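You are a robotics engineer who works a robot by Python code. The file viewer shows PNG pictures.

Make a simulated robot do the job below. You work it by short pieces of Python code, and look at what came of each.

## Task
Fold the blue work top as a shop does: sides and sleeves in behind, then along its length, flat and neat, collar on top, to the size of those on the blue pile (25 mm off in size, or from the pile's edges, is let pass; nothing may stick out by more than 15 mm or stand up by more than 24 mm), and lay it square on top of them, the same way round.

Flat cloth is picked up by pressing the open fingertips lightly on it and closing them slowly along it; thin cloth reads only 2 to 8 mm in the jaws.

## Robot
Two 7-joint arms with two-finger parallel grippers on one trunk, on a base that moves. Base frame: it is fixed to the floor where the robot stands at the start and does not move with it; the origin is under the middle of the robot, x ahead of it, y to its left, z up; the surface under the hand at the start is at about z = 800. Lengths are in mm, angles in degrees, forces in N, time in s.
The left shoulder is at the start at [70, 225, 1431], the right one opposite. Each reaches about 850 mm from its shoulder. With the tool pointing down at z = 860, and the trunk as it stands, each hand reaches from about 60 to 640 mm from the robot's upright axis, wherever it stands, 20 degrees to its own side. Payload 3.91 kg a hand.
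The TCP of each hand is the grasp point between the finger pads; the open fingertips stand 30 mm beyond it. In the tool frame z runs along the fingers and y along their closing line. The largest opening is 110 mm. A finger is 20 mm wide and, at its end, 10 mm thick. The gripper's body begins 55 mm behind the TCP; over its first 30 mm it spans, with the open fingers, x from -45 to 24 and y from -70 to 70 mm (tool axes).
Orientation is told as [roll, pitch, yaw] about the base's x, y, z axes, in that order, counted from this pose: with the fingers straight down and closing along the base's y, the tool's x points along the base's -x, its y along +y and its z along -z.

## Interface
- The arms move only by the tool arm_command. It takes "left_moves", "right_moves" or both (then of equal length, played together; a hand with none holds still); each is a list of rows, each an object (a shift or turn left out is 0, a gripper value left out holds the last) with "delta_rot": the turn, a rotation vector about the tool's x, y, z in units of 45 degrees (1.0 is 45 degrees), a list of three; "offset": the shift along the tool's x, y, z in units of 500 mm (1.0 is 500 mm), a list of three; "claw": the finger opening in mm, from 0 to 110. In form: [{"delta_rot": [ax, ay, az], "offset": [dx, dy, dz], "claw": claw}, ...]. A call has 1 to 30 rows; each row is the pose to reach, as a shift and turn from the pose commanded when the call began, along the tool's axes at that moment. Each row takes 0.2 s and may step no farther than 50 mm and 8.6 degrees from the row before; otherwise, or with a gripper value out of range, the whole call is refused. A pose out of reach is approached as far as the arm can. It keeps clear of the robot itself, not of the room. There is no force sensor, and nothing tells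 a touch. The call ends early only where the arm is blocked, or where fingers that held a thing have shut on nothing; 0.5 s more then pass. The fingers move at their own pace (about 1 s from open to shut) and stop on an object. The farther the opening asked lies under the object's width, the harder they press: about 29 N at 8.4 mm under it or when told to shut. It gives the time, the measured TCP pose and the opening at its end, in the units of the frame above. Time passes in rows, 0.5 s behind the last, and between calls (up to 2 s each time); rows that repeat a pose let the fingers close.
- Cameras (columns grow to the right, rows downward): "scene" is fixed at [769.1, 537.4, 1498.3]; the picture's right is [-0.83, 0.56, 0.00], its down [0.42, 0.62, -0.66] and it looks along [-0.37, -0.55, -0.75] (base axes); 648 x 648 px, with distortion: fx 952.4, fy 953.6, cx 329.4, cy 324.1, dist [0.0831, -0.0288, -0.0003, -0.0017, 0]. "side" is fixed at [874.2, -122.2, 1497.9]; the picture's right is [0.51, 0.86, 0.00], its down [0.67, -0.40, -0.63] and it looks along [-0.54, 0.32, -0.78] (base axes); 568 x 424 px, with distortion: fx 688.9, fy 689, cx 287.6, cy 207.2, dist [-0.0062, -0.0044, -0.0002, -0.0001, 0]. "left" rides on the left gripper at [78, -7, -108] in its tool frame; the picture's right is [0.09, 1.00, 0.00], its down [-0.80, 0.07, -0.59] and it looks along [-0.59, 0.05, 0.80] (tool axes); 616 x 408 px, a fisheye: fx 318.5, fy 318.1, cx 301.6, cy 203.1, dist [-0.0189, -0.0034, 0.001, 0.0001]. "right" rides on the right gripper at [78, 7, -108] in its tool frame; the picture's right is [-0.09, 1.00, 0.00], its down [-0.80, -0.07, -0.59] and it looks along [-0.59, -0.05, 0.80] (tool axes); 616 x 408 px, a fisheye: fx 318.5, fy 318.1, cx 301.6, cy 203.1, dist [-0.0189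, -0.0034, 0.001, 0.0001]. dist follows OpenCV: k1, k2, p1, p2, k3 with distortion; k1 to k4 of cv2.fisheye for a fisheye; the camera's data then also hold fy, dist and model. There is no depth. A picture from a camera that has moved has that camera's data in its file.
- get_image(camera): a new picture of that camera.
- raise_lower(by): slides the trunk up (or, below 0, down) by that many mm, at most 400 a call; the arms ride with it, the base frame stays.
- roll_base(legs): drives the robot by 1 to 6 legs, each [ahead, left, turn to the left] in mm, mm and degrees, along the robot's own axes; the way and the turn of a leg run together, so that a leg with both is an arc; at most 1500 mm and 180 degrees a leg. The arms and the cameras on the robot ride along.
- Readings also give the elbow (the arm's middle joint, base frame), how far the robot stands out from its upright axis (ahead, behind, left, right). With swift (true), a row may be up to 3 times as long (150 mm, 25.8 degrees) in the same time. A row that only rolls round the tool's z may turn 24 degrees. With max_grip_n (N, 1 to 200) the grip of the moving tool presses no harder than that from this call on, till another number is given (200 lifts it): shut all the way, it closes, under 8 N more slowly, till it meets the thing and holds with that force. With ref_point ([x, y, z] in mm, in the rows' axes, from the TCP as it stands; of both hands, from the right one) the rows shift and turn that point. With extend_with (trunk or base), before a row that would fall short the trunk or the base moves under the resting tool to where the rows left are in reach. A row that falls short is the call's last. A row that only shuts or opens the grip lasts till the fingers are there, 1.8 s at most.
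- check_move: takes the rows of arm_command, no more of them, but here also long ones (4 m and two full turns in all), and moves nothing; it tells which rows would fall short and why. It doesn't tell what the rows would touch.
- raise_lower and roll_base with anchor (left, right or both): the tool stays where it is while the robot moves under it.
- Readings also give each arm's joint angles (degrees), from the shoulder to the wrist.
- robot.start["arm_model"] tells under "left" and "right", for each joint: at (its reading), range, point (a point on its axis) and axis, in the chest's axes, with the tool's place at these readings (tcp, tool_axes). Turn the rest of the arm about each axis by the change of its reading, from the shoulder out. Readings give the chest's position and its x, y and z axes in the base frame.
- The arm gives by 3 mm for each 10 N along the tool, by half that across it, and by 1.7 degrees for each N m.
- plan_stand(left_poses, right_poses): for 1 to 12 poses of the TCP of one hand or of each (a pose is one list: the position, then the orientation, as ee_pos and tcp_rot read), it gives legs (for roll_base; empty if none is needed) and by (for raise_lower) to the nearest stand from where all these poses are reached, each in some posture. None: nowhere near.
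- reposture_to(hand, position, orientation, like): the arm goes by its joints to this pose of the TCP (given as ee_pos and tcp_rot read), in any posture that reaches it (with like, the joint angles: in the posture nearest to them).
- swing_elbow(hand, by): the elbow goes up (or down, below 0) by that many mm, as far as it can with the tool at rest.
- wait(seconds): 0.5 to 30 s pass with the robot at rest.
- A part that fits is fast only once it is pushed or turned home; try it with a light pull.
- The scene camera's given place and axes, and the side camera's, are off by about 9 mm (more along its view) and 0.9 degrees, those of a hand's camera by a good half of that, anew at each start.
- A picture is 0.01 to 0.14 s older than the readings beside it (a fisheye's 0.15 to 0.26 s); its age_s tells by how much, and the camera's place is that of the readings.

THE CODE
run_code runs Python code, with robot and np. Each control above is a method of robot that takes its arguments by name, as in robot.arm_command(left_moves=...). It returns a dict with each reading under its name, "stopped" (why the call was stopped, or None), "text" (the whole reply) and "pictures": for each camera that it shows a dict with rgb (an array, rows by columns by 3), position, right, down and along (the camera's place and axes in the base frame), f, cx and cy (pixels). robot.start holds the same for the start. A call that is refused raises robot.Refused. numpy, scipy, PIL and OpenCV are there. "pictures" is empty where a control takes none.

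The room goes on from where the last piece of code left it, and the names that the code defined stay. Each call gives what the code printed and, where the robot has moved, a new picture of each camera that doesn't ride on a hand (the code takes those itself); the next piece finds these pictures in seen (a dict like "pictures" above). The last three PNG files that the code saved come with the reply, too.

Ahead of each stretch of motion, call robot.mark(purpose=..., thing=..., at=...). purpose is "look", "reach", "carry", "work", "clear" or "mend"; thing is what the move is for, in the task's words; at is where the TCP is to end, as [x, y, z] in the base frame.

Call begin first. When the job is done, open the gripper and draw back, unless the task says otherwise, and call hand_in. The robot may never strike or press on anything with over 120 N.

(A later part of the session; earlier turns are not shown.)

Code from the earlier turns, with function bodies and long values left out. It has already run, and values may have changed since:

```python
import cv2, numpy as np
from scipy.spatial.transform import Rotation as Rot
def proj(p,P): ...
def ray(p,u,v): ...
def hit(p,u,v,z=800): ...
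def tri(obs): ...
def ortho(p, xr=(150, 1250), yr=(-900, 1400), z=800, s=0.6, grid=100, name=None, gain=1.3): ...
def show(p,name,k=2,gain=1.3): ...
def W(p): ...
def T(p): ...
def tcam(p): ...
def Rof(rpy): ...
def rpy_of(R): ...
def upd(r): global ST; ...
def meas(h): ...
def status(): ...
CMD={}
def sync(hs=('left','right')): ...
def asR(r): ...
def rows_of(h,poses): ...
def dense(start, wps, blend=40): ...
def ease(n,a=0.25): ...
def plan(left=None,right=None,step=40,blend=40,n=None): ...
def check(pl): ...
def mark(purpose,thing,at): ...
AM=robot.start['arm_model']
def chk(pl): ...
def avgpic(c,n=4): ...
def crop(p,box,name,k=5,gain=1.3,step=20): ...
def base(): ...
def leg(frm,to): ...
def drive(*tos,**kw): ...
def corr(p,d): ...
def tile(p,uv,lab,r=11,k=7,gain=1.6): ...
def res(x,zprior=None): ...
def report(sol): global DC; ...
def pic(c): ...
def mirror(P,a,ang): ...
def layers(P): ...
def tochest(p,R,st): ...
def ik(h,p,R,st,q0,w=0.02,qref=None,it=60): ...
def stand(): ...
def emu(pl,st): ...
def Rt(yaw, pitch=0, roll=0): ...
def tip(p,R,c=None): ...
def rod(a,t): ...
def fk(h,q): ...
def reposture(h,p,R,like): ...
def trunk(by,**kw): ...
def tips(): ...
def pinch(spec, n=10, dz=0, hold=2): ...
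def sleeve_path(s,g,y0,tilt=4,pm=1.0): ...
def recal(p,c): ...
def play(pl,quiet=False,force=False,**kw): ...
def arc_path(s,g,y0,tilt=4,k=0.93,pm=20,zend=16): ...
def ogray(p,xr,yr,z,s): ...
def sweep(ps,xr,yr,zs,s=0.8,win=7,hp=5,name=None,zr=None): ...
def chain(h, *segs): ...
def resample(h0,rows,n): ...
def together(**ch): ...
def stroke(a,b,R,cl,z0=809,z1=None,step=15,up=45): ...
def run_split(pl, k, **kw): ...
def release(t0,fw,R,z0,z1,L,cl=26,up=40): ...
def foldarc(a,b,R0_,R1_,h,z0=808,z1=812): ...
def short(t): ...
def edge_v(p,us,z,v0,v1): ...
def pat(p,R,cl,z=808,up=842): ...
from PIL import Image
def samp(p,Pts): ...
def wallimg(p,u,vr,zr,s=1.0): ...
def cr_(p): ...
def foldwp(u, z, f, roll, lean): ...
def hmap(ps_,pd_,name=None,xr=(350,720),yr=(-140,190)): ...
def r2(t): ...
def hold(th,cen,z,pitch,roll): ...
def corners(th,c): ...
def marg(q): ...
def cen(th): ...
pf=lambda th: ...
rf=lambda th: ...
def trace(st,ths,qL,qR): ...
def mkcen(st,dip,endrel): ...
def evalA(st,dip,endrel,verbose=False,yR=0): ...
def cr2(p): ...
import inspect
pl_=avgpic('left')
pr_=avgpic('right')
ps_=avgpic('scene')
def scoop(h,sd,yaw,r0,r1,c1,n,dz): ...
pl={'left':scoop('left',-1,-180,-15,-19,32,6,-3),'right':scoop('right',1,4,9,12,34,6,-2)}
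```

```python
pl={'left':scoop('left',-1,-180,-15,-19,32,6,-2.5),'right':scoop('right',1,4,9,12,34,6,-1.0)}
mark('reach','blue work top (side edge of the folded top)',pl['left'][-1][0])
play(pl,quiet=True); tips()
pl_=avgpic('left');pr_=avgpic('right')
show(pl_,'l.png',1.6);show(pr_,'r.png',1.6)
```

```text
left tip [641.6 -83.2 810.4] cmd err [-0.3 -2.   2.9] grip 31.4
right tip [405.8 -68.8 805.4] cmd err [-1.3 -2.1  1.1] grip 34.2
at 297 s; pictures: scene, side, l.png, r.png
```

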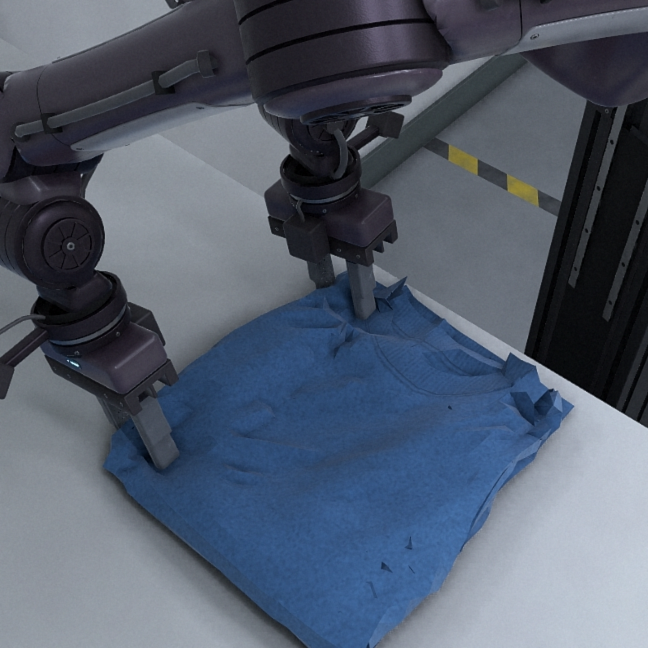

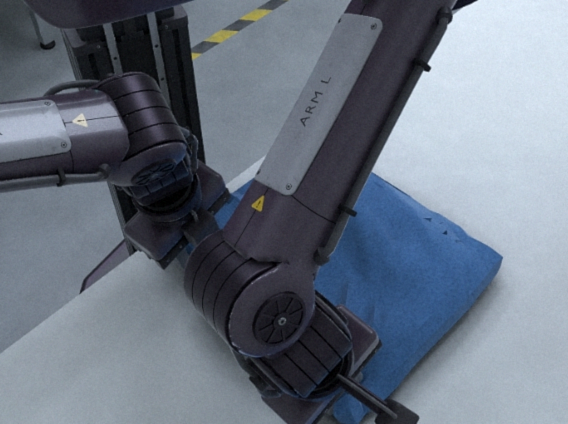

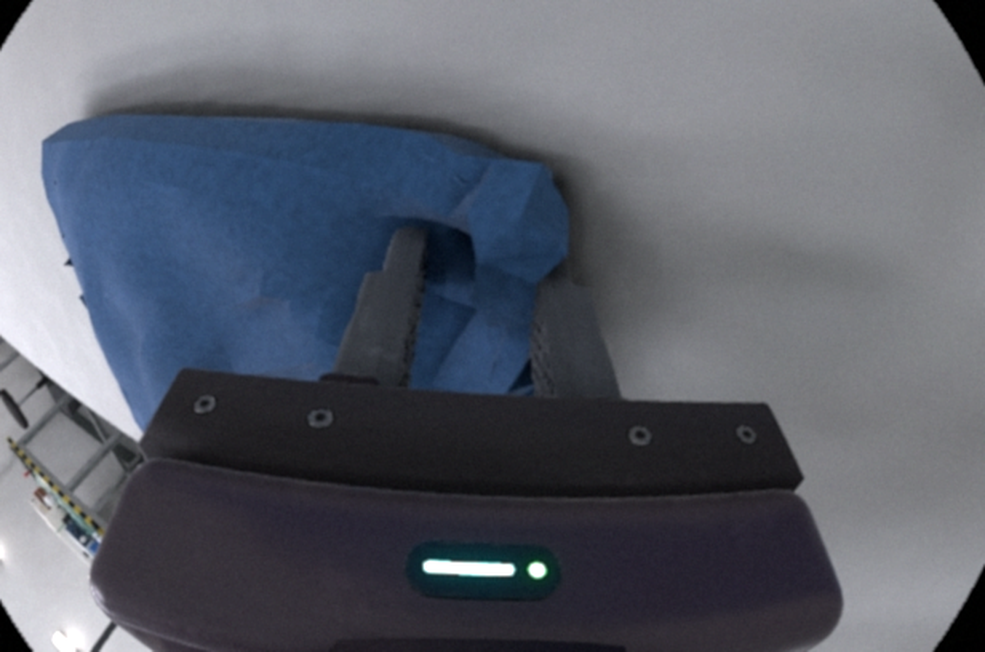

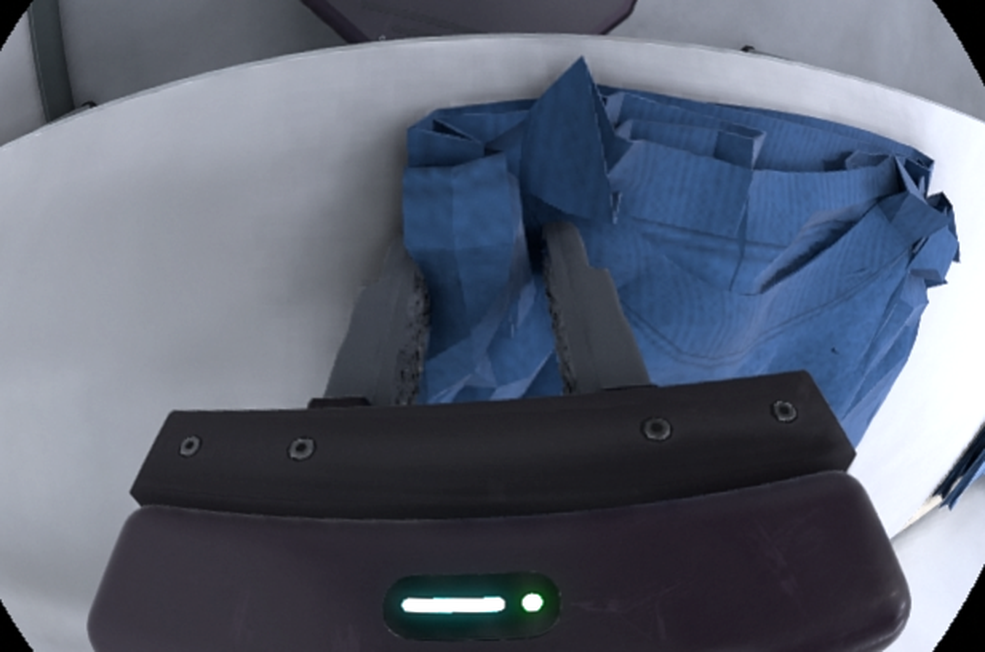

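```python
pl={'left':scoop('left',-1,-180,-19,-20,0,6,-0.5),'right':scoop('right',1,4,12,13,0,6,0)}
for h in pl: pl[h]+= [pl[h][-1]]*2
play(pl,quiet=True); tips()
pl_=avgpic('left');pr_=avgpic('right')
show(pl_,'l.png',1.6);show(pr_,'r.png',1.6)
```

```text
left tip [641.4 -73.  813.3] cmd err [-0.7 -2.2  2.8] grip 8.3
right tip [404.6 -55.3 807.6] cmd err [-1.8 -0.5  0.8] grip 8.0
at 299 s; pictures: scene, side, l.png, r.png
```

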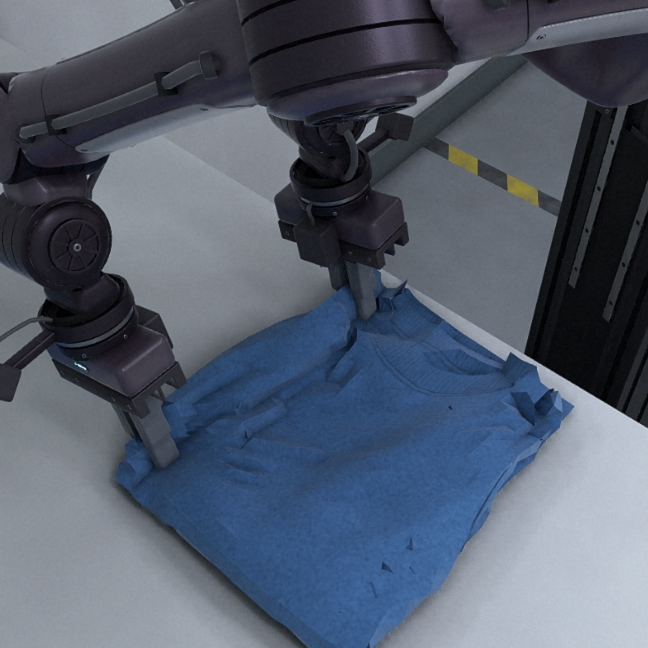

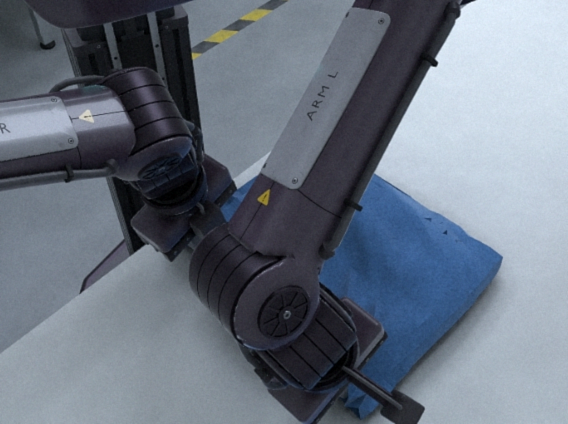

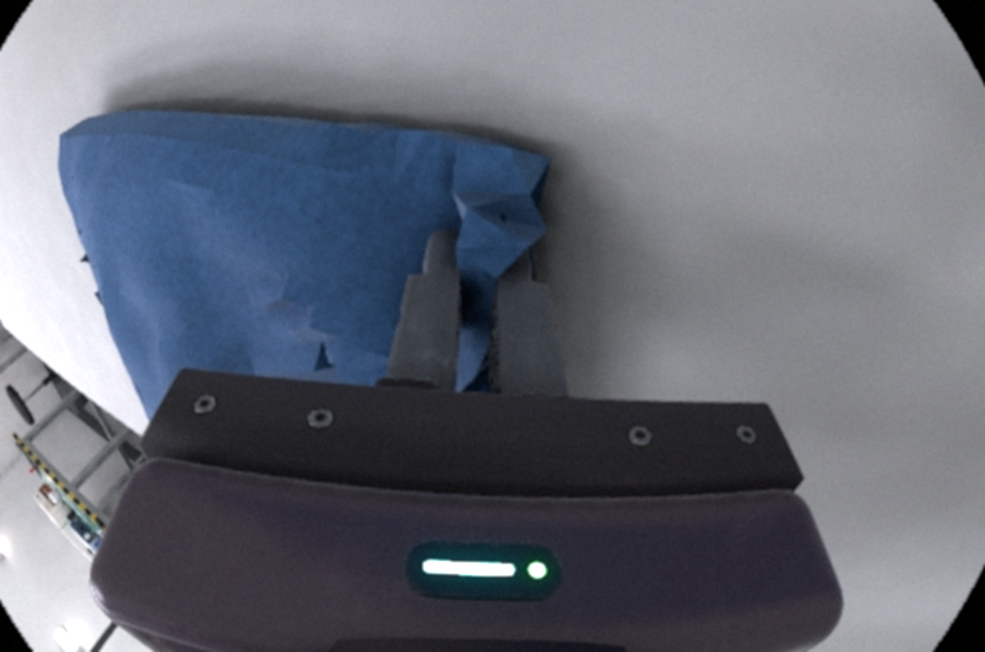

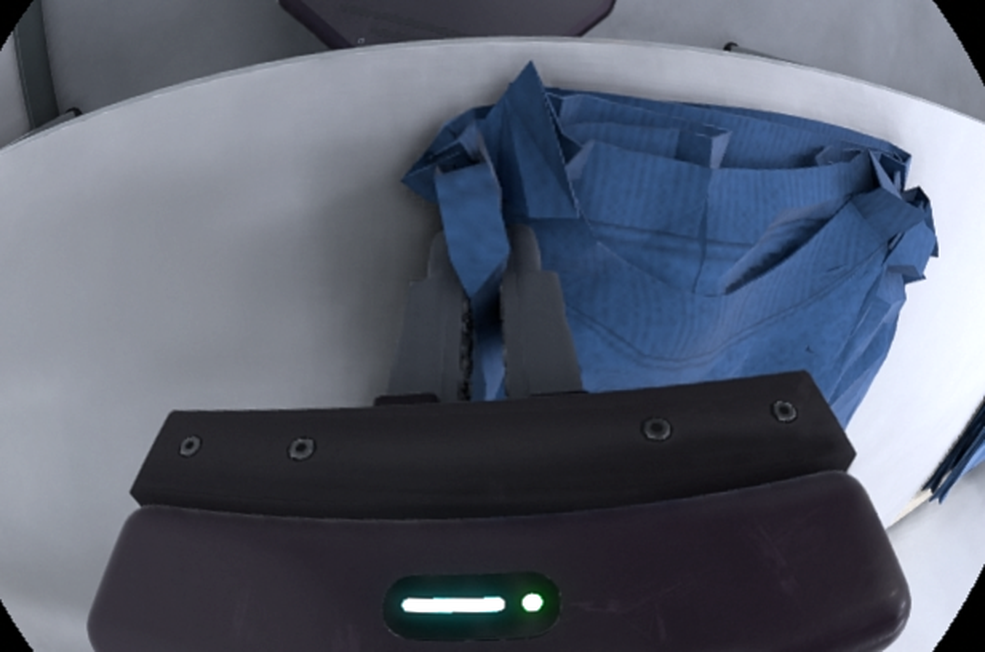

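```python
GLp=np.array([641.5,-72.]);GRp=np.array([405.5,-55.])
st=tuple(float(x) for x in stand());print(st)
print(evalA(st,20,(560,-150),True))
cen,the=mkcen(st,20,(560,-150))
for th in range(0,151,10): print(th,np.round(cen(th)),corners(th,cen(th)))
```

```text
(182.9182826083396, 45.92201963781214, -19.8, 1254.3)
0 [523.  23.] [  86    8 -110   77  -77    1    0] 0.0 [  69   25 -101  125  -77  -25  167] 0.0 minu 358.0
23 [539. -88.] [  83   -2 -107   52  -77    8    7] 0.0 [  77   44 -101  116  -76  -12  119] 0.0 minu 331.0
45 [ 563. -187.] [  80   -9 -104   34  -74   10   19] 0.0 [  83   44 -105   96  -76   -7   77] 0.0 minu 343.0
68 [ 590. -249.] [ 78  -4 -97  38 -73   3  40] 0.0 [  86   33 -109   71  -74   -2   42] 0.0 minu 393.0
90 [ 617. -283.] [ 74   8 -88  57 -70  -9  66] 0.0 [  86   17 -116   47  -70    5   14] 0.0 minu 472.0
113 [ 641. -295.] [ 67  18 -83  77 -68 -22  93] 0.0 [  84    3 -124   31  -64   10   -6] 0.0 minu 443.0
132 [ 654. -292.] [ 61  22 -81  91 -67 -35 118] 0.0 [  85   -1 -128   35  -58    7  -16] 0.0 minu 435.0
150 [ 659. -285.] [ 57  18 -81  98 -72 -50 143] 0.0 [  89    0 -129   49  -52    0  -22] 0.0 minu 444.0
3.853276284547235
0 [523.  23.] [[358.0, -110.0], [358.0, 168.0], [688.0, 168.0], [688.0, -122.0]]
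10 [530. -27.] [[390.0, -187.0], [342.0, 87.0], [667.0, 144.0], [717.0, -141.0]]
20 [537. -77.] [[427.0, -258.0], [332.0, 3.0], [642.0, 116.0], [742.0, -157.0]]
30 [ 546. -123.] [[470.0, -321.0], [331.0, -80.0], [616.0, 85.0], [761.0, -166.0]]
40 [ 556. -167.] [[516.0, -375.0], [337.0, -162.0], [590.0, 50.0], [776.0, -172.0]]
50 [ 569. -206.] [[565.0, -418.0], [352.0, -240.0], [564.0, 13.0], [786.0, -173.0]]
60 [ 581. -233.] [[614.0, -442.0], [373.0, -303.0], [538.0, -18.0], [789.0, -163.0]]
70 [ 593. -254.] [[662.0, -455.0], [400.0, -360.0], [513.0, -50.0], [786.0, -149.0]]
80 [ 605. -274.] [[707.0, -460.0], [434.0, -412.0], [491.0, -87.0], [777.0, -137.0]]
90 [ 617. -283.] [[750.0, -448.0], [472.0, -448.0], [472.0, -118.0], [762.0, -118.0]]
100 [ 630. -291.] [[789.0, -431.0], [515.0, -479.0], [458.0, -154.0], [744.0, -103.0]]
110 [ 639. -295.] [[820.0, -404.0], [559.0, -499.0], [446.0, -189.0], [719.0, -90.0]]
120 [ 646. -294.] [[843.0, -370.0], [603.0, -509.0], [438.0, -224.0], [689.0, -79.0]]
130 [ 652. -293.] [[860.0, -334.0], [647.0, -512.0], [435.0, -259.0], [657.0, -73.0]]
140 [ 656. -289.] [[868.0, -293.0], [689.0, -506.0], [436.0, -294.0], [623.0, -72.0]]
150 [ 659. -285.] [[868.0, -252.0], [729.0, -493.0], [444.0, -328.0], [589.0, -77.0]]
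at 299 s; pictures: none, as the robot has not moved
```

```python
cen0,the=mkcen(st,20,(560,-150))
def cen(th): return cen0(th)+np.array([np.interp(th,[0,10,22,35,55,150],[0,5,9,8,0,0]),0])
def turnrow(th,z=836):
    s=th/the
    return hold(th,cen(th),z,float(np.interp(s,[0,.5,1],[0,8,24])),float(np.interp(s,[0,.35,.7,1],[8,0,0,4])))
def turnplan(ths,z=836,step=22,blend=15):
    L=[];Rr=[]
    for th in ths:
        a,b=turnrow(th,z);L.append((a[0],a[1],0));Rr.append((b[0],b[1],0))
    return L,Rr
# lift, un-rolling, and flow into the first 20 degrees of the turn
ths=[0,0.8,2,4,6.5,9.5,12.5,15.5,18,19.5,20];zs=[818,826,832,836,836,836,836,836,836,836,836]
pl={'left':[],'right':[]}
R0l,R0r=CMD['left'][1].copy(),CMD['right'][1].copy()
a0,b0=turnrow(0)
dL=Rot.from_matrix(R0l@a0[1].T).as_rotvec();dR=Rot.from_matrix(R0r@b0[1].T).as_rotvec()
for i,(th,z) in enumerate(zip(ths,zs)):
    a,b=turnrow(th,z);w=max(0,1-(i+1)/6)
    for h,(p,R,c),d in(('left',a,dL),('right',b,dR)):
        t=p+30*R[:,2];Rn=Rot.from_rotvec(d*w).as_matrix()@R
        if h=='right' and i<2: t[2]-=4-2*i
        pl[h].append((t-30*Rn[:,2],Rn,0))
print(chk(pl))
a,b=turnrow(150)
mark('carry','folded blue work top (turn it round on the table)',a[0])
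play(pl,quiet=True);tips()
pl_=avgpic('left');pr_=avgpic('right')
show(pl_,'l.png',1.6);show(pr_,'r.png',1.6)
```

```text
every row is in reach
left tip [ 689.2 -125.   837.2] cmd err [-0.2  0.3  1.2] grip 7.0
right tip [ 461.1 -189.8  836.6] cmd err [-0.7  0.3  0.6] grip 7.8
at 302 s; pictures: scene, side, l.png, r.png
```

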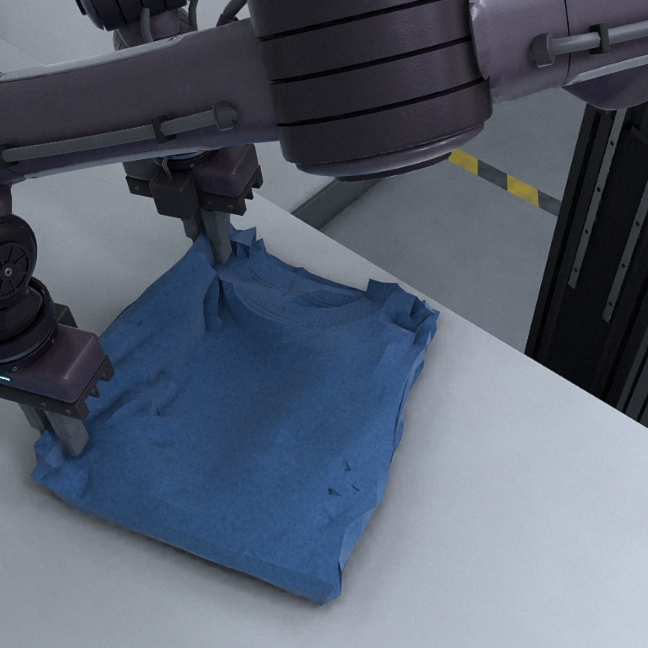

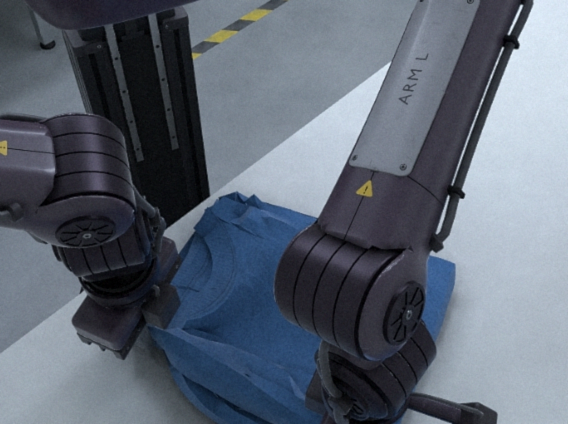

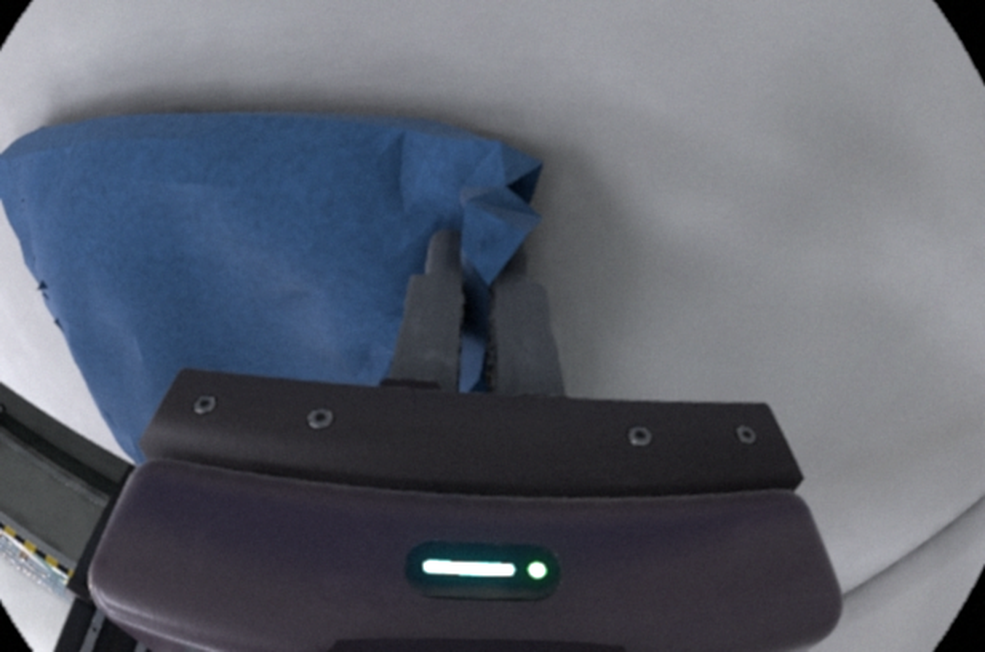

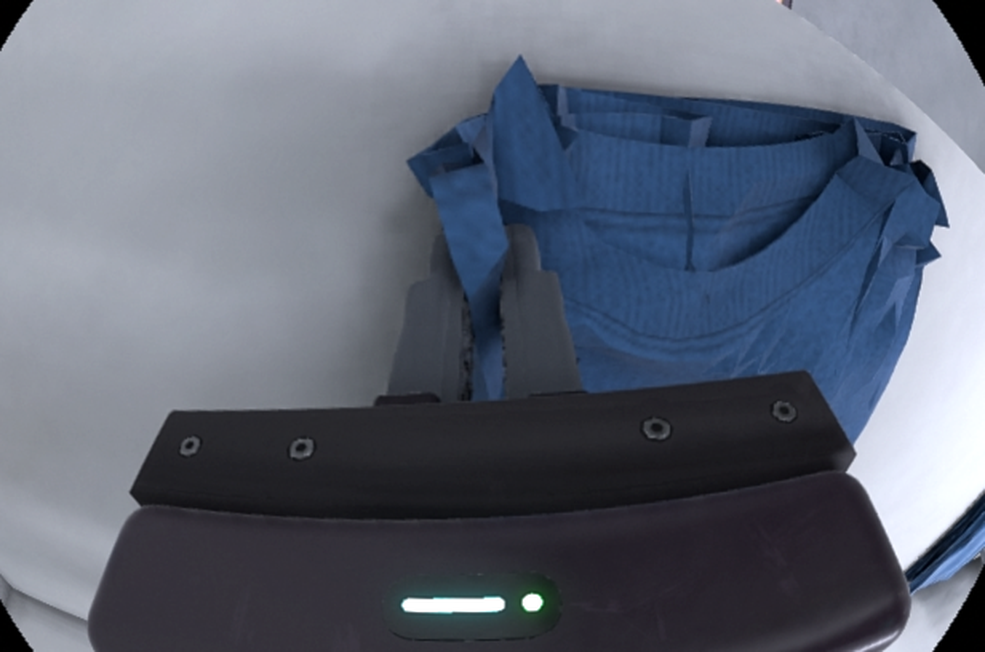

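```python
def turnseq(t0,t1,n,z=836):
    S=ease(n);pl={'left':[],'right':[]}
    for s in S:
        a,b=turnrow(t0+(t1-t0)*s,z);pl['left'].append((a[0],a[1],0));pl['right'].append((b[0],b[1],0))
    return pl
pl=turnseq(20,85,20)
print(chk(pl))
play(pl,quiet=False);tips()
pl_=avgpic('left');pr_=avgpic('right')
show(pl_,'l.png',1.6);show(pr_,'r.png',1.6)
```

```text
every row is in reach
left [ 715.9 -163.   866.6] [  0.1  -9.9 -95.3] grip 6.8 q [81.6, 4.6, -102.0, 56.1, -65.5, 3.5, 67.1] elbow [ 606.  139. 1206.]
right [ 679.1 -396.6  865.9] [-0.4 10.1 84.8] grip 7.2 q [91.9, 19.5, -125.8, 56.5, -64.6, 10.7, 26.2] elbow [ 416. -366. 1252.]
t 307.3 base [182.8  46. ] -19.8 chest z 1253.5 stopped None
left tip [ 715.5 -168.2  837. ] cmd err [-0.7  0.8  1.1] grip 6.8
right tip [ 678.8 -401.8  836.4] cmd err [-0.   0.9  0.4] grip 7.2
at 309 s; pictures: scene, side, l.png, r.png
```

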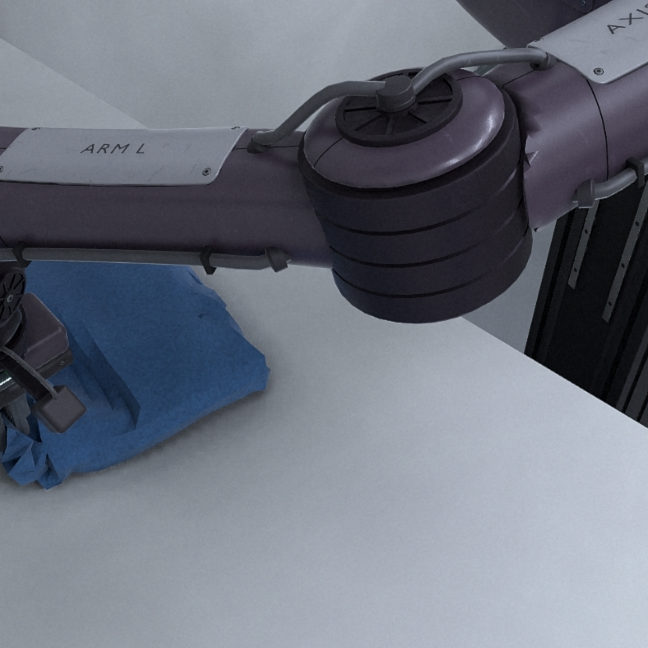

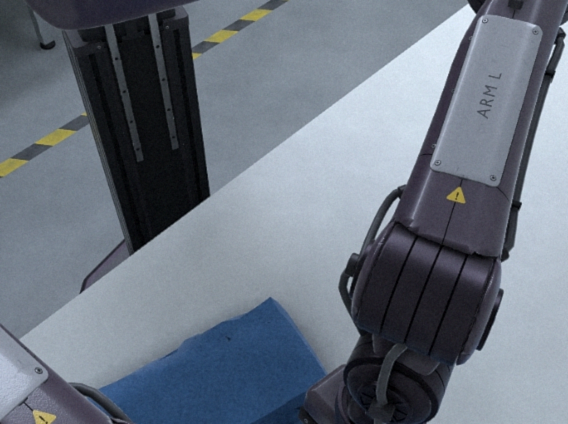

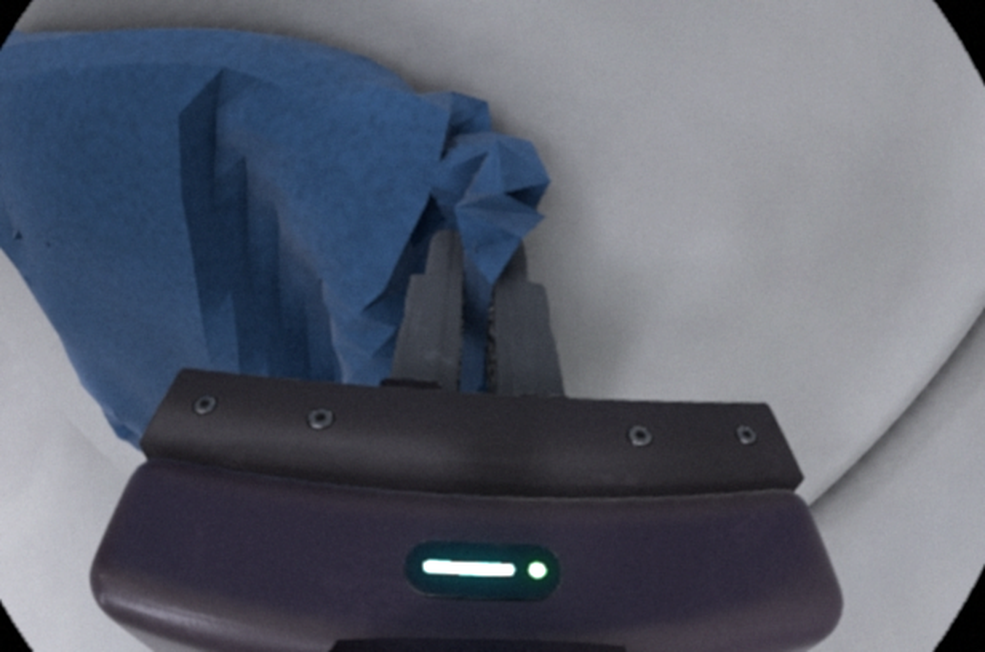

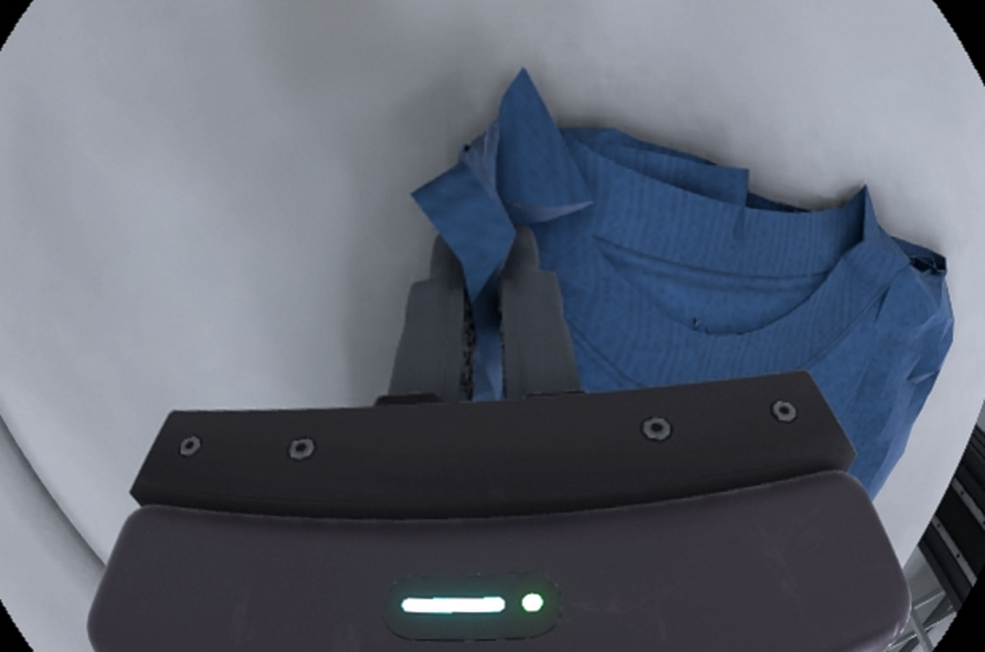

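```python
ps_=avgpic('scene');pd_=avgpic('side')
ims=[ortho(p,(380,860),(-560,40),z=820,s=0.9,grid=50,gain=1.5) for p in (ps_,pd_,pl_,pr_)]
Image.fromarray(np.vstack([np.hstack(ims[:2]),np.hstack(ims[2:])])).save('o.png')
print(corners(85,cen(85)),cen(85))
```

```text
[[729.0, -455.0], [452.0, -431.0], [481.0, -102.0], [770.0, -127.0]] [ 611.20836477 -278.88926284]
at 312 s; pictures: o.png
```

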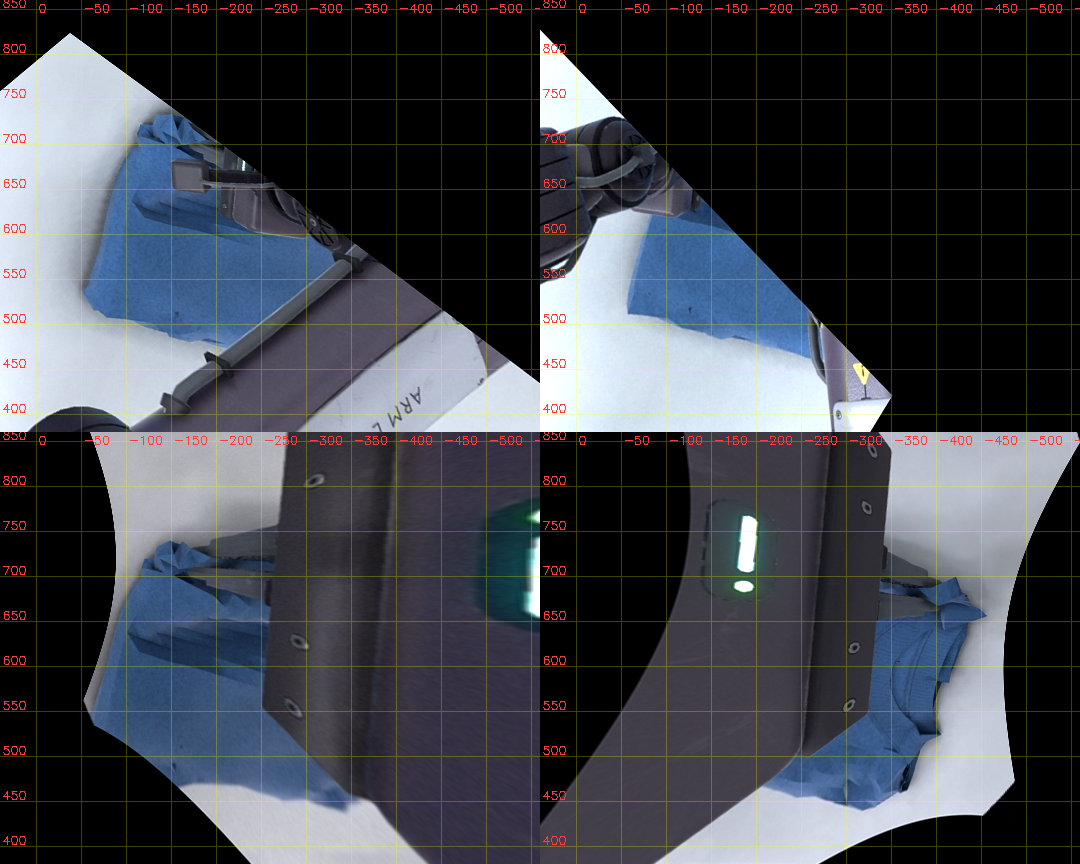

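```python
def tvec(th): return np.array([np.cos(np.radians(th)),np.sin(np.radians(th))])
def nvec(th): return np.array([np.sin(np.radians(th)),-np.cos(np.radians(th))])
def curve(c0,t0,a,b):
    C=c0+a*tvec(t0)+b*nvec(t0)
    return lambda th: C-a*tvec(th)-b*nvec(th)
qL0=np.array([81.6,4.6,-102.0,56.1,-65.5,3.5,67.1]);qR0=np.array([91.9,19.5,-125.8,56.5,-64.6,10.7,26.2])
def evalB(f,ths,pit,rol,st,z=836,qL=qL0,qR=qR0):
    for th,pi,ro in zip(ths,pit,rol):
        a,b=hold(th,f(th),z,pi,ro)
        qL,e1,PL=ik('left',a[0],a[1],st,qL,it=40); qR,e2,PR=ik('right',b[0],b[1],st,qR,it=40)
        print(round(th),np.round(f(th)),np.round(qL).astype(int),round(float(e1),1),np.round(qR).astype(int),round(float(e2),1))
    return qL,qR
print(np.array(AM['left']['range']).tolist())
st=tuple(float(x) for x in stand())
c85=cen(85)
for (a_,b_) in [(130,-80),(100,-100),(150,-40)]:
    print(a_,b_)
    f=curve(c85,85,a_,b_)
    evalB(f,[85,98,111,124,137,150],[10,15,20,25,28,30],[0,3,6,8,8,8],st)
```

```text
[[-66.0, 170.0], [-23.0, 147.0], [-147.0, 147.0], [2.0, 144.0], [-84.0, 84.0], [-115.0, 115.0], [-172.0, 172.0]]
130 -80
85 [ 611. -279.] [  81    4 -102   55  -65    4   67] 0.0 [  91   19 -126   55  -65   12   25] 0.0
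98 [ 640. -260.] [ 78  18 -97  69 -62  -1  78] 0.0 [  86   -1 -135   31  -67   21   12] 0.0
111 [ 664. -235.] [ 73  32 -93  84 -57  -7  88] 0.0 [  83  -18 -146   19  -55   46   20] 144.1
124 [ 682. -205.] [ 68  44 -91  99 -49 -15  97] 0.0 [  86  -22 -146   19  -41   54   29] 207.6
137 [ 692. -173.] [ 63  52 -91 111 -43 -28 107] 0.0 [  83  -22 -146   16  -37   49   27] 177.8
150 [ 695. -138.] [ 59  56 -92 121 -39 -42 118] 0.0 [  75  -22 -146   14  -58   15  -10] 128.5
100 -100
85 [ 611. -279.] [  81    4 -102   55  -65    4   67] 0.0 [  91   19 -126   55  -65   12   25] 0.0
98 [ 633. -256.] [ 78  19 -97  72 -62  -2  79] 0.0 [  87    1 -133   37  -67   18   15] 0.0
111 [ 649. -228.] [ 73  34 -93  88 -56  -8  89] 0.0 [  80  -17 -146   16  -65   32    8] 37.3
124 [ 659. -198.] [ 67  46 -91 104 -48 -18  99] 0.0 [  80  -22 -146   17  -59   37   12] 94.5
137 [ 662. -166.] [ 62  54 -92 117 -42 -31 108] 0.0 [  80  -22 -144   23  -64   11   -3] 48.1
150 [ 657. -134.] [ 57  57 -94 126 -37 -47 118] 0.0 [  83  -22 -131   36  -63   -5   -9] 17.2
150 -40
85 [ 611. -279.] [  81    4 -102   55  -65    4   67] 0.0 [  91   19 -126   55  -65   12   25] 0.0
98 [ 645. -269.] [ 78  16 -97  66 -62   0  77] 0.0 [  84   -3 -138   24  -66   24   10] 0.0
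111 [ 676. -252.] [ 74  28 -93  79 -57  -5  87] 0.0 [  85  -18 -146   19  -47   54   26] 199.8
124 [ 701. -228.] [ 69  39 -90  92 -50 -14  96] 0.0 [  87  -22 -146   16  -29   62   37] 273.3
137 [ 721. -199.] [ 64  46 -89 103 -45 -25 107] 0.0 [  84  -22 -146   10  -13   61   44] 280.0
150 [ 734. -166.] [ 61  50 -90 112 -42 -38 119] 0.0 [  82  -22 -146    9   -9   54   41] 257.6
at 312 s; pictures: none, as the robot has not moved
```

```python
def margin(qL,qR,e1,e2):
    if max(e1,e2)>1: return -max(e1,e2)
    return min(qL[3]-20,qR[3]-20,144-qL[3],144-qR[3],171-abs(qL[6]),171-abs(qR[6]),qL[1]+23,qR[1]+23,84-abs(qL[4]),84-abs(qR[4]),147-abs(qL[2]),147-abs(qR[2]))
def evalC(st,path,verbose=False):
    qL,qR=qL0.copy(),qR0.copy();w=99
    for th,c,z,pi,ro in path:
        a,b=hold(th,c,z,pi,ro)
        qL,e1,PL=ik('left',a[0],a[1],st,qL,it=40); qR,e2,PR=ik('right',b[0],b[1],st,qR,it=40)
        m=margin(qL,qR,e1,e2);w=min(w,m)
        if verbose: print(round(th),np.round(c),np.round(qL).astype(int),round(float(e1),1),np.round(qR).astype(int),round(float(e2),1))
        if w<-5 and not verbose: break
    return w
c1=c85+30*nvec(80)
f=curve(c1,85,125,-70)
res=[]
for tend in (150,165):
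  path=[(85,c85,836,10,0)]+[(th,f(th),836,float(np.interp(th,[85,120,165],[10,22,26])),float(np.interp(th,[85,120,165],[0,6,6]))) for th in np.linspace(85,tend,5)]
  print(tend,f(tend))
  for u in (230,270,310):
    for v in (0,50,100,150):
        print(u,v,[round(float(evalC((u,v,hd,1250),path))) for hd in (-20,-10,0,10,20)])
```

```text
150 [ 725.16661181 -155.35169066]
230 0 [-36, 9, -21, -128, -256]
230 50 [-16, 7, -91, -252, -327]
230 100 [-40, -47, -244, -339, -404]
230 150 [-44, -229, -232, -413, -472]
270 0 [-10, 15, 7, -64, -193]
270 50 [7, 12, -25, -154, -275]
270 100 [11, -45, -102, -279, -352]
270 150 [2, -78, -287, -368, -424]
310 0 [5, 14, 10, -19, -143]
310 50 [13, 15, -26, -127, -232]
310 100 [15, 3, -111, -227, -315]
310 150 [7, -94, -241, -317, -393]
165 [ 720.77149778 -118.21104172]
230 0 [-82, 6, -21, -128, -256]
230 50 [-58, 7, -91, -252, -327]
230 100 [-49, -47, -244, -339, -404]
230 150 [-44, -229, -232, -413, -472]
270 0 [-17, 11, 7, -64, -193]
270 50 [-6, 4, -25, -154, -275]
270 100 [-54, -45, -102, -279, -352]
270 150 [1, -78, -287, -368, -424]
310 0 [0, 3, 10, -19, -143]
310 50 [1, -53, -26, -127, -232]
310 100 [1, 1, -111, -227, -315]
310 150 [1, -94, -241, -317, -393]
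at 312 s; pictures: none, as the robot has not moved
```

```python
path=[(85,c85,836,10,0)]+[(th,f(th),836,float(np.interp(th,[85,120,165],[10,22,26])),float(np.interp(th,[85,120,165],[0,6,6]))) for th in np.linspace(85,165,6)]
print(evalC((245,15,-9,1250),path,True))
qLe=np.array([60,25,-85,100,-65,-45,140.]);qRe=np.array([88,0,-128,50,-52,0,-22.])
def m1(st,th,c,z,pi,ro):
    a,b=hold(th,c,z,pi,ro)
    qL,e1,PL=ik('left',a[0],a[1],st,qLe,it=50); qR,e2,PR=ik('right',b[0],b[1],st,qRe,it=50)
    return margin(qL,qR,e1,e2),qL,qR
for hd in (0,10,20,30):
  for th in (180,165):
    out=[]
    for dv in (-250,-200,-150,-100,-50,0):
        best=None
        for du in range(660,480,-15):
            if m1((0,0,hd,1250),th,(du,dv),890,30,4)[0]>=4: best=du;break
        out.append(best)
    print('hd',hd,'th',th,out)
```

```text
85 [ 611. -279.] [  80   -3 -101   64  -66    0   71] 0.0 [  98   48 -126   90  -66   -3   38] 0.0
85 [ 641. -284.] [  81   -7 -103   54  -66    4   65] 0.0 [  97   44 -126   82  -66    1   35] 0.0
101 [ 674. -263.] [ 77  10 -97  72 -63  -4  80] 0.0 [  94   26 -127   68  -67    3   25] 0.0
117 [ 701. -233.] [ 72  25 -93  90 -57 -13  93] 0.0 [  92   10 -130   57  -67    4   16] 0.0
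133 [ 718. -197.] [ 68  35 -92 104 -54 -25 108] 0.0 [  91    0 -132   53  -64    3    7] 0.0
149 [ 725. -158.] [ 64  40 -92 115 -55 -39 127] 0.0 [  92   -7 -133   55  -60    1    1] 0.0
165 [ 721. -118.] [ 59  38 -92 123 -66 -54 153] 0.0 [  94  -11 -133   61  -55   -3   -4] 0.0
11.701582862452208
hd 0 th 180 [660, 660, 645, 630, None, None]
hd 0 th 165 [645, 630, 615, 600, 570, 510]
hd 10 th 180 [None, 660, 660, 660, 645, 615]
hd 10 th 165 [660, 660, 660, 645, 615, 585]
hd 20 th 180 [None, None, 660, 660, 660, 660]
hd 20 th 165 [570, 660, 660, 660, 660, 645]
hd 30 th 180 [None, None, 540, 660, 660, 660]
hd 30 th 165 [None, 555, 630, 660, 660, 660]
at 312 s; pictures: none, as the robot has not moved
```

```python
def curveplan(tend,n=26):
    # arc length parameter: 30 mm straight, then the curve
    Lc=np.radians(tend-85)*260;Ltot=30+Lc;pl={'left':[],'right':[]}
    for s in ease(n):
        d=s*Ltot
        if d<30: th=85;c=c85+d*nvec(80)
        else: th=85+(tend-85)*(d-30)/Lc;c=f(th)
        a,b=hold(th,c,836+np.interp(th,[85,110],[0,4]),float(np.interp(th,[85,125,165],[10,17,20])),float(np.interp(th,[85,120,165],[0,3,4])))
        pl['left'].append((a[0],a[1],0));pl['right'].append((b[0],b[1],0))
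    return pl
pl=curveplan(165)
stn=(245,15,-9,1253)
e=emu({h:[tuple(CMD[h])]+pl[h] for h in pl},stn)
print(chk(e))
```

```text
every row is in reach
at 315 s; pictures: scene, side
```

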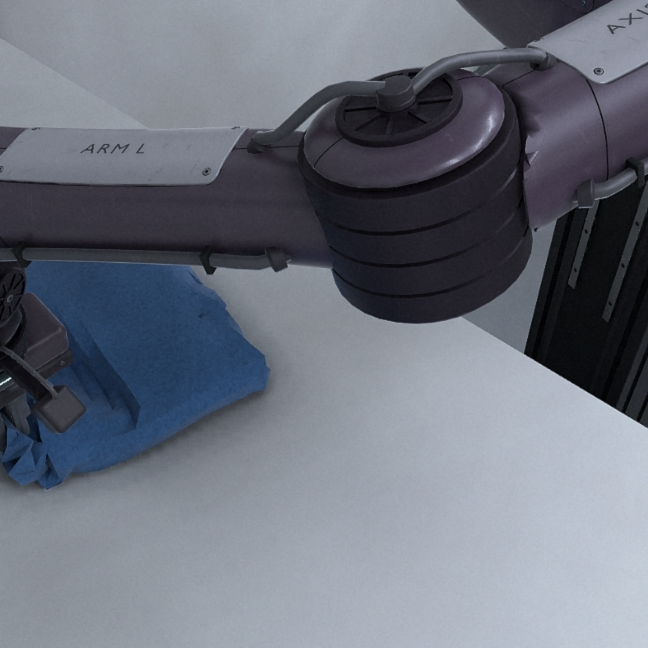

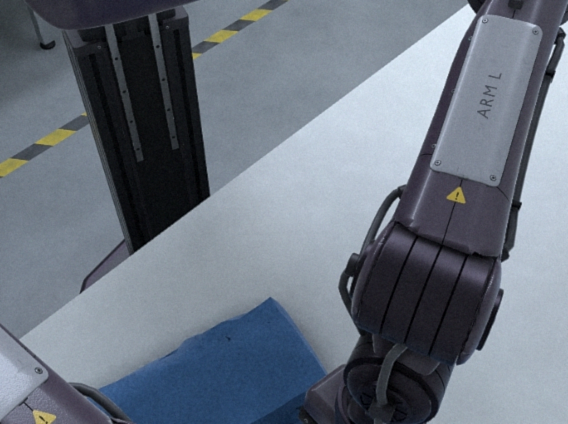

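```python
keep={h:list(CMD[h]) for h in CMD}
mark('carry','folded blue work top (turn it round on the table)',curveplan(165)['left'][-1][0])
drive((245,15,-9),anchor='both')
tips()
for h in keep: print(h,np.round(CMD[h][0]-keep[h][0],1),CMD[h][2])
def curveplan2(t0,t1,n,first=False):
    pl={'left':[],'right':[]}
    Lc=np.radians(t1-t0)*260;L0=30 if first else 0
    for s in ease(n):
        d=s*(L0+Lc)
        if d<L0: th=85;c=c85+d*nvec(80)
        else: th=t0+(t1-t0)*(d-L0)/Lc;c=f(th)
        a,b=hold(th,c,836+np.interp(th,[85,110],[0,4]),float(np.interp(th,[85,125,165],[10,17,20])),float(np.interp(th,[85,120,165],[0,3,4])))
        pl['left'].append((a[0],a[1],0));pl['right'].append((b[0],b[1],0))
    return pl
pl=curveplan2(85,125,15,True)
play(pl);tips()
pl_=avgpic('left');pr_=avgpic('right')
show(pl_,'l.png',1.6);show(pr_,'r.png',1.6)
```

```text
left [ 714.5 -164.7  866.2] [ -0.1 -10.2 -95.1] grip 6.8 q [80.8, -2.2, -101.9, 64.8, -65.9, -0.3, 71.1] elbow [ 635.  150. 1201.]
right [ 676.5 -398.2  866. ] [-0.2 10.1 84.7] grip 7.2 q [98.5, 47.9, -126.8, 91.0, -65.5, -3.0, 38.6] elbow [ 454. -460. 1273.]
t 317.5 base [243.8  16.2] -9.2 chest z 1252.5 stopped None
left tip [ 714.  -170.   836.7] cmd err [0. 0. 0.] grip 6.8
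right tip [ 676.1 -403.4  836.5] cmd err [0. 0. 0.] grip 7.2
left [-2.1 -0.9  0.7] 0
right [-2.6 -0.7  0.5] 0
left [717.3 -56.4 868.7] [ -3.1 -17.1 -55. ] grip 6.7 q [73.6, 25.6, -93.6, 94.1, -62.1, -18.3, 105.9] elbow [ 631.  295. 1173.]
right [ 838.8 -259.2  869.4] [  3.2  17.  125. ] grip 7.2 q [91.4, 9.5, -125.6, 55.3, -65.4, 3.7, 6.1] elbow [ 567. -297. 1249.]
t 321.7 base [243.8  16.2] -9.2 chest z 1252.9 stopped None
left tip [721.1 -64.5 840.1] cmd err [ 0.2 -0.3  0.1] grip 6.7
right tip [ 842.4 -267.4  840.8] cmd err [ 0.2 -0.1  0.8] grip 7.2
at 322 s; pictures: scene, side, l.png, r.png
```

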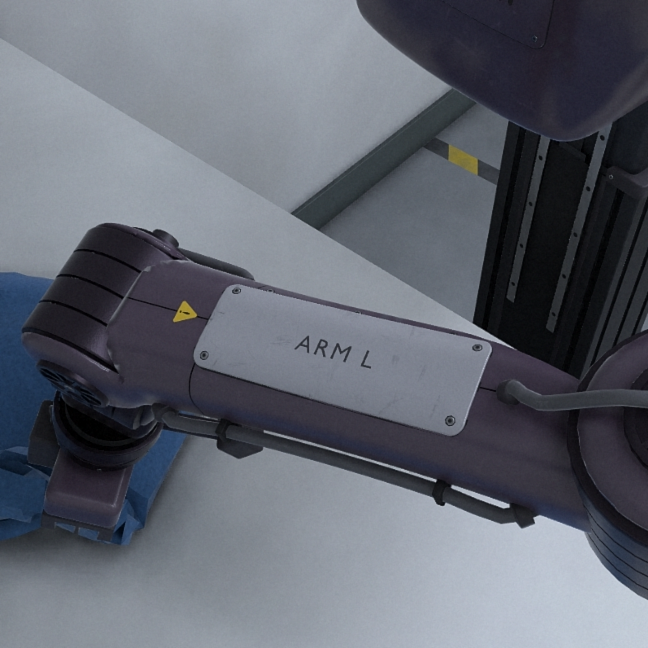

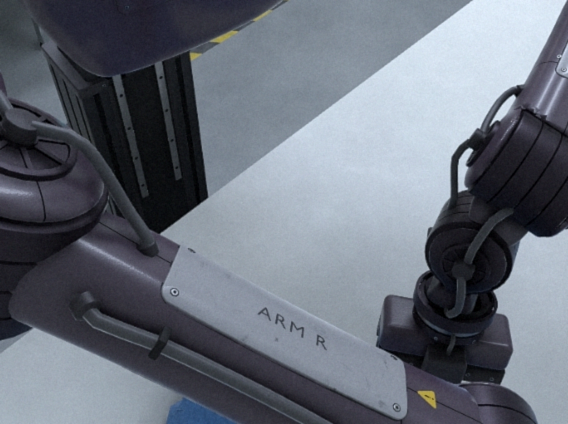

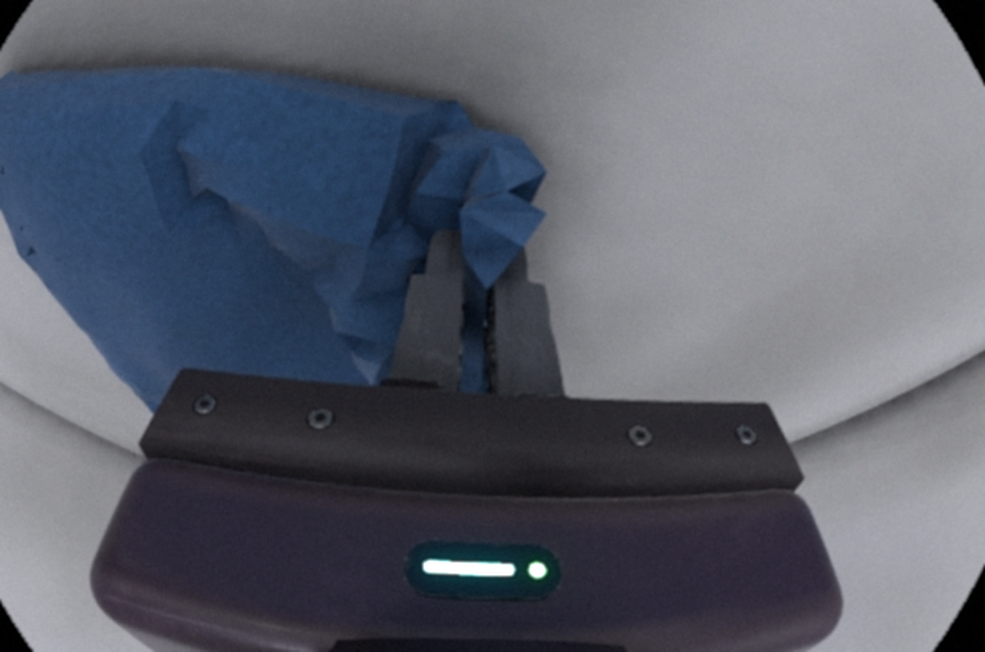

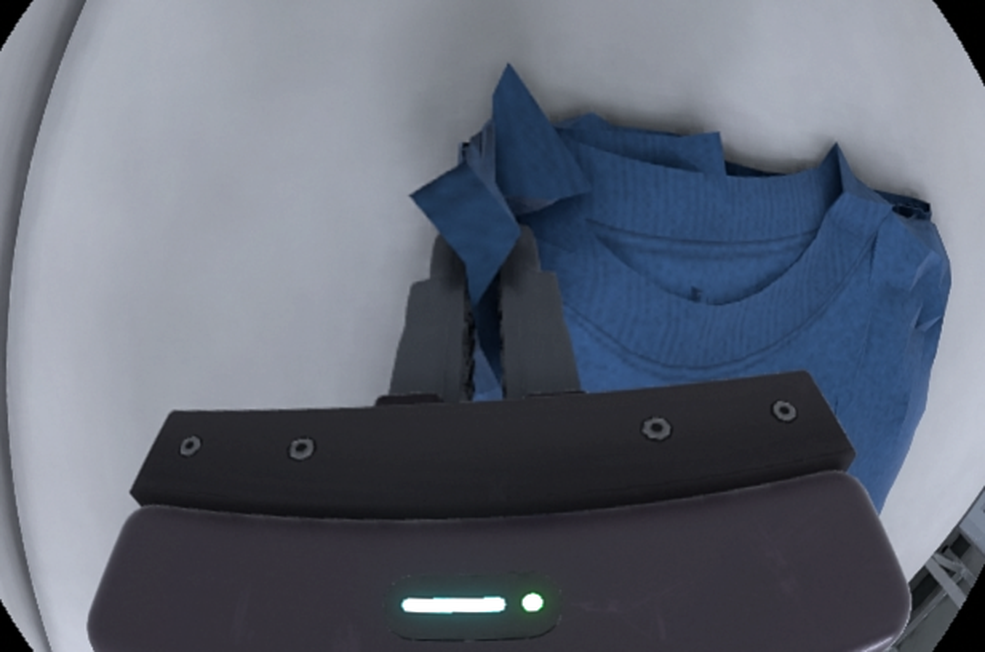

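```python
c125=f(125)
st=tuple(float(x) for x in stand())
qL0=np.array([73.6,25.6,-93.6,94.1,-62.1,-18.3,105.9]);qR0=np.array([91.4,9.5,-125.6,55.3,-65.4,3.7,6.1])
for a_,b_,te in [(165,-60,163),(180,-40,163),(200,-20,160)]:
    g=curve(c125,125,a_,b_)
    print(a_,b_,evalC(st,[(th,g(th),840,float(np.interp(th,[125,165],[17,24])),3.5) for th in np.linspace(125,te,5)],True))
```

```text
125 [ 711. -216.] [ 73  26 -94  93 -62 -18 106] 0.0 [  91    9 -126   54  -66    4    6] 0.0
134 [ 726. -191.] [ 71  31 -93 101 -61 -24 115] 0.0 [  90    2 -127   50  -63    4    0] 0.0
144 [ 736. -163.] [ 69  35 -93 108 -61 -31 125] 0.0 [  89   -4 -129   48  -61    4   -4] 0.0
154 [ 742. -135.] [ 67  38 -94 115 -62 -39 137] 0.0 [  89   -9 -130   48  -59    3   -8] 0.0
163 [ 742. -106.] [ 65  39 -94 120 -67 -47 152] 0.0 [  90  -13 -130   50  -56    1  -11] 0.0
165 -60 10.15207959152163
125 [ 711. -216.] [ 73  26 -94  93 -62 -18 106] 0.0 [  91    9 -126   54  -66    4    6] 0.0
134 [ 730. -192.] [ 71  31 -93 100 -61 -24 115] 0.0 [  89    1 -128   48  -63    5    0] 0.0
144 [ 744. -165.] [ 69  35 -93 107 -61 -30 124] 0.0 [  89   -6 -130   44  -61    6   -6] 0.0
154 [ 754. -136.] [ 68  38 -93 113 -62 -38 135] 0.0 [  88  -11 -131   42  -58    6  -10] 0.0
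163 [ 759. -106.] [ 66  39 -93 117 -65 -45 149] 0.0 [  88  -16 -132   42  -55    4  -14] 0.0
180 -40 7.259453106160137
125 [ 711. -216.] [ 73  26 -94  93 -62 -18 106] 0.0 [  91    9 -126   54  -66    4    6] 0.0
134 [ 733. -194.] [ 72  30 -93  99 -61 -23 113] 0.0 [  89    1 -128   46  -64    6   -1] 0.0
142 [ 751. -169.] [ 70  34 -93 104 -60 -28 122] 0.0 [  87   -7 -130   39  -61    8   -7] 0.0
151 [ 765. -142.] [ 68  37 -93 109 -61 -34 131] 0.0 [  86  -14 -133   34  -59    9  -12] 0.0
160 [ 775. -113.] [ 67  40 -93 114 -62 -41 141] 0.0 [  85  -19 -135   31  -56   10  -16] 0.0
200 -20 3.827010657937951
at 322 s; pictures: none, as the robot has not moved
```

```python
g=curve(c125,125,180,-40)
pl={'left':[],'right':[]}
for s in ease(14):
    th=125+38*s
    a,b=hold(th,g(th),840,float(np.interp(th,[125,163],[17,24])),float(np.interp(th,[125,163],[3,3.5])))
    pl['left'].append((a[0],a[1],0));pl['right'].append((b[0],b[1],0))
play(pl);tips()
pl_=avgpic('left');pr_=avgpic('right')
show(pl_,'l.png',1.6);show(pr_,'r.png',1.6)
```

```text
left [662.8  26.4 867.5] [ -3.6 -24.1 -17. ] grip 6.7 q [66.3, 39.5, -93.7, 118.0, -64.9, -45.4, 148.7] elbow [ 597.  365. 1154.]
right [882.2 -59.7 867.3] [  3.7  23.9 163.3] grip 7.1 q [84.0, -12.1, -117.5, 40.5, -61.0, -7.9, -24.0] elbow [ 574. -184. 1213.]
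t 325.7 base [243.8  16.2] -9.2 chest z 1252.7 stopped None
left tip [674.   21.1 840.2] cmd err [0.7 1.2 0.1] grip 6.7
right tip [893.3 -65.  839.9] cmd err [-0.6  0.4 -0.1] grip 7.1
at 326 s; pictures: scene, side, l.png, r.png
```

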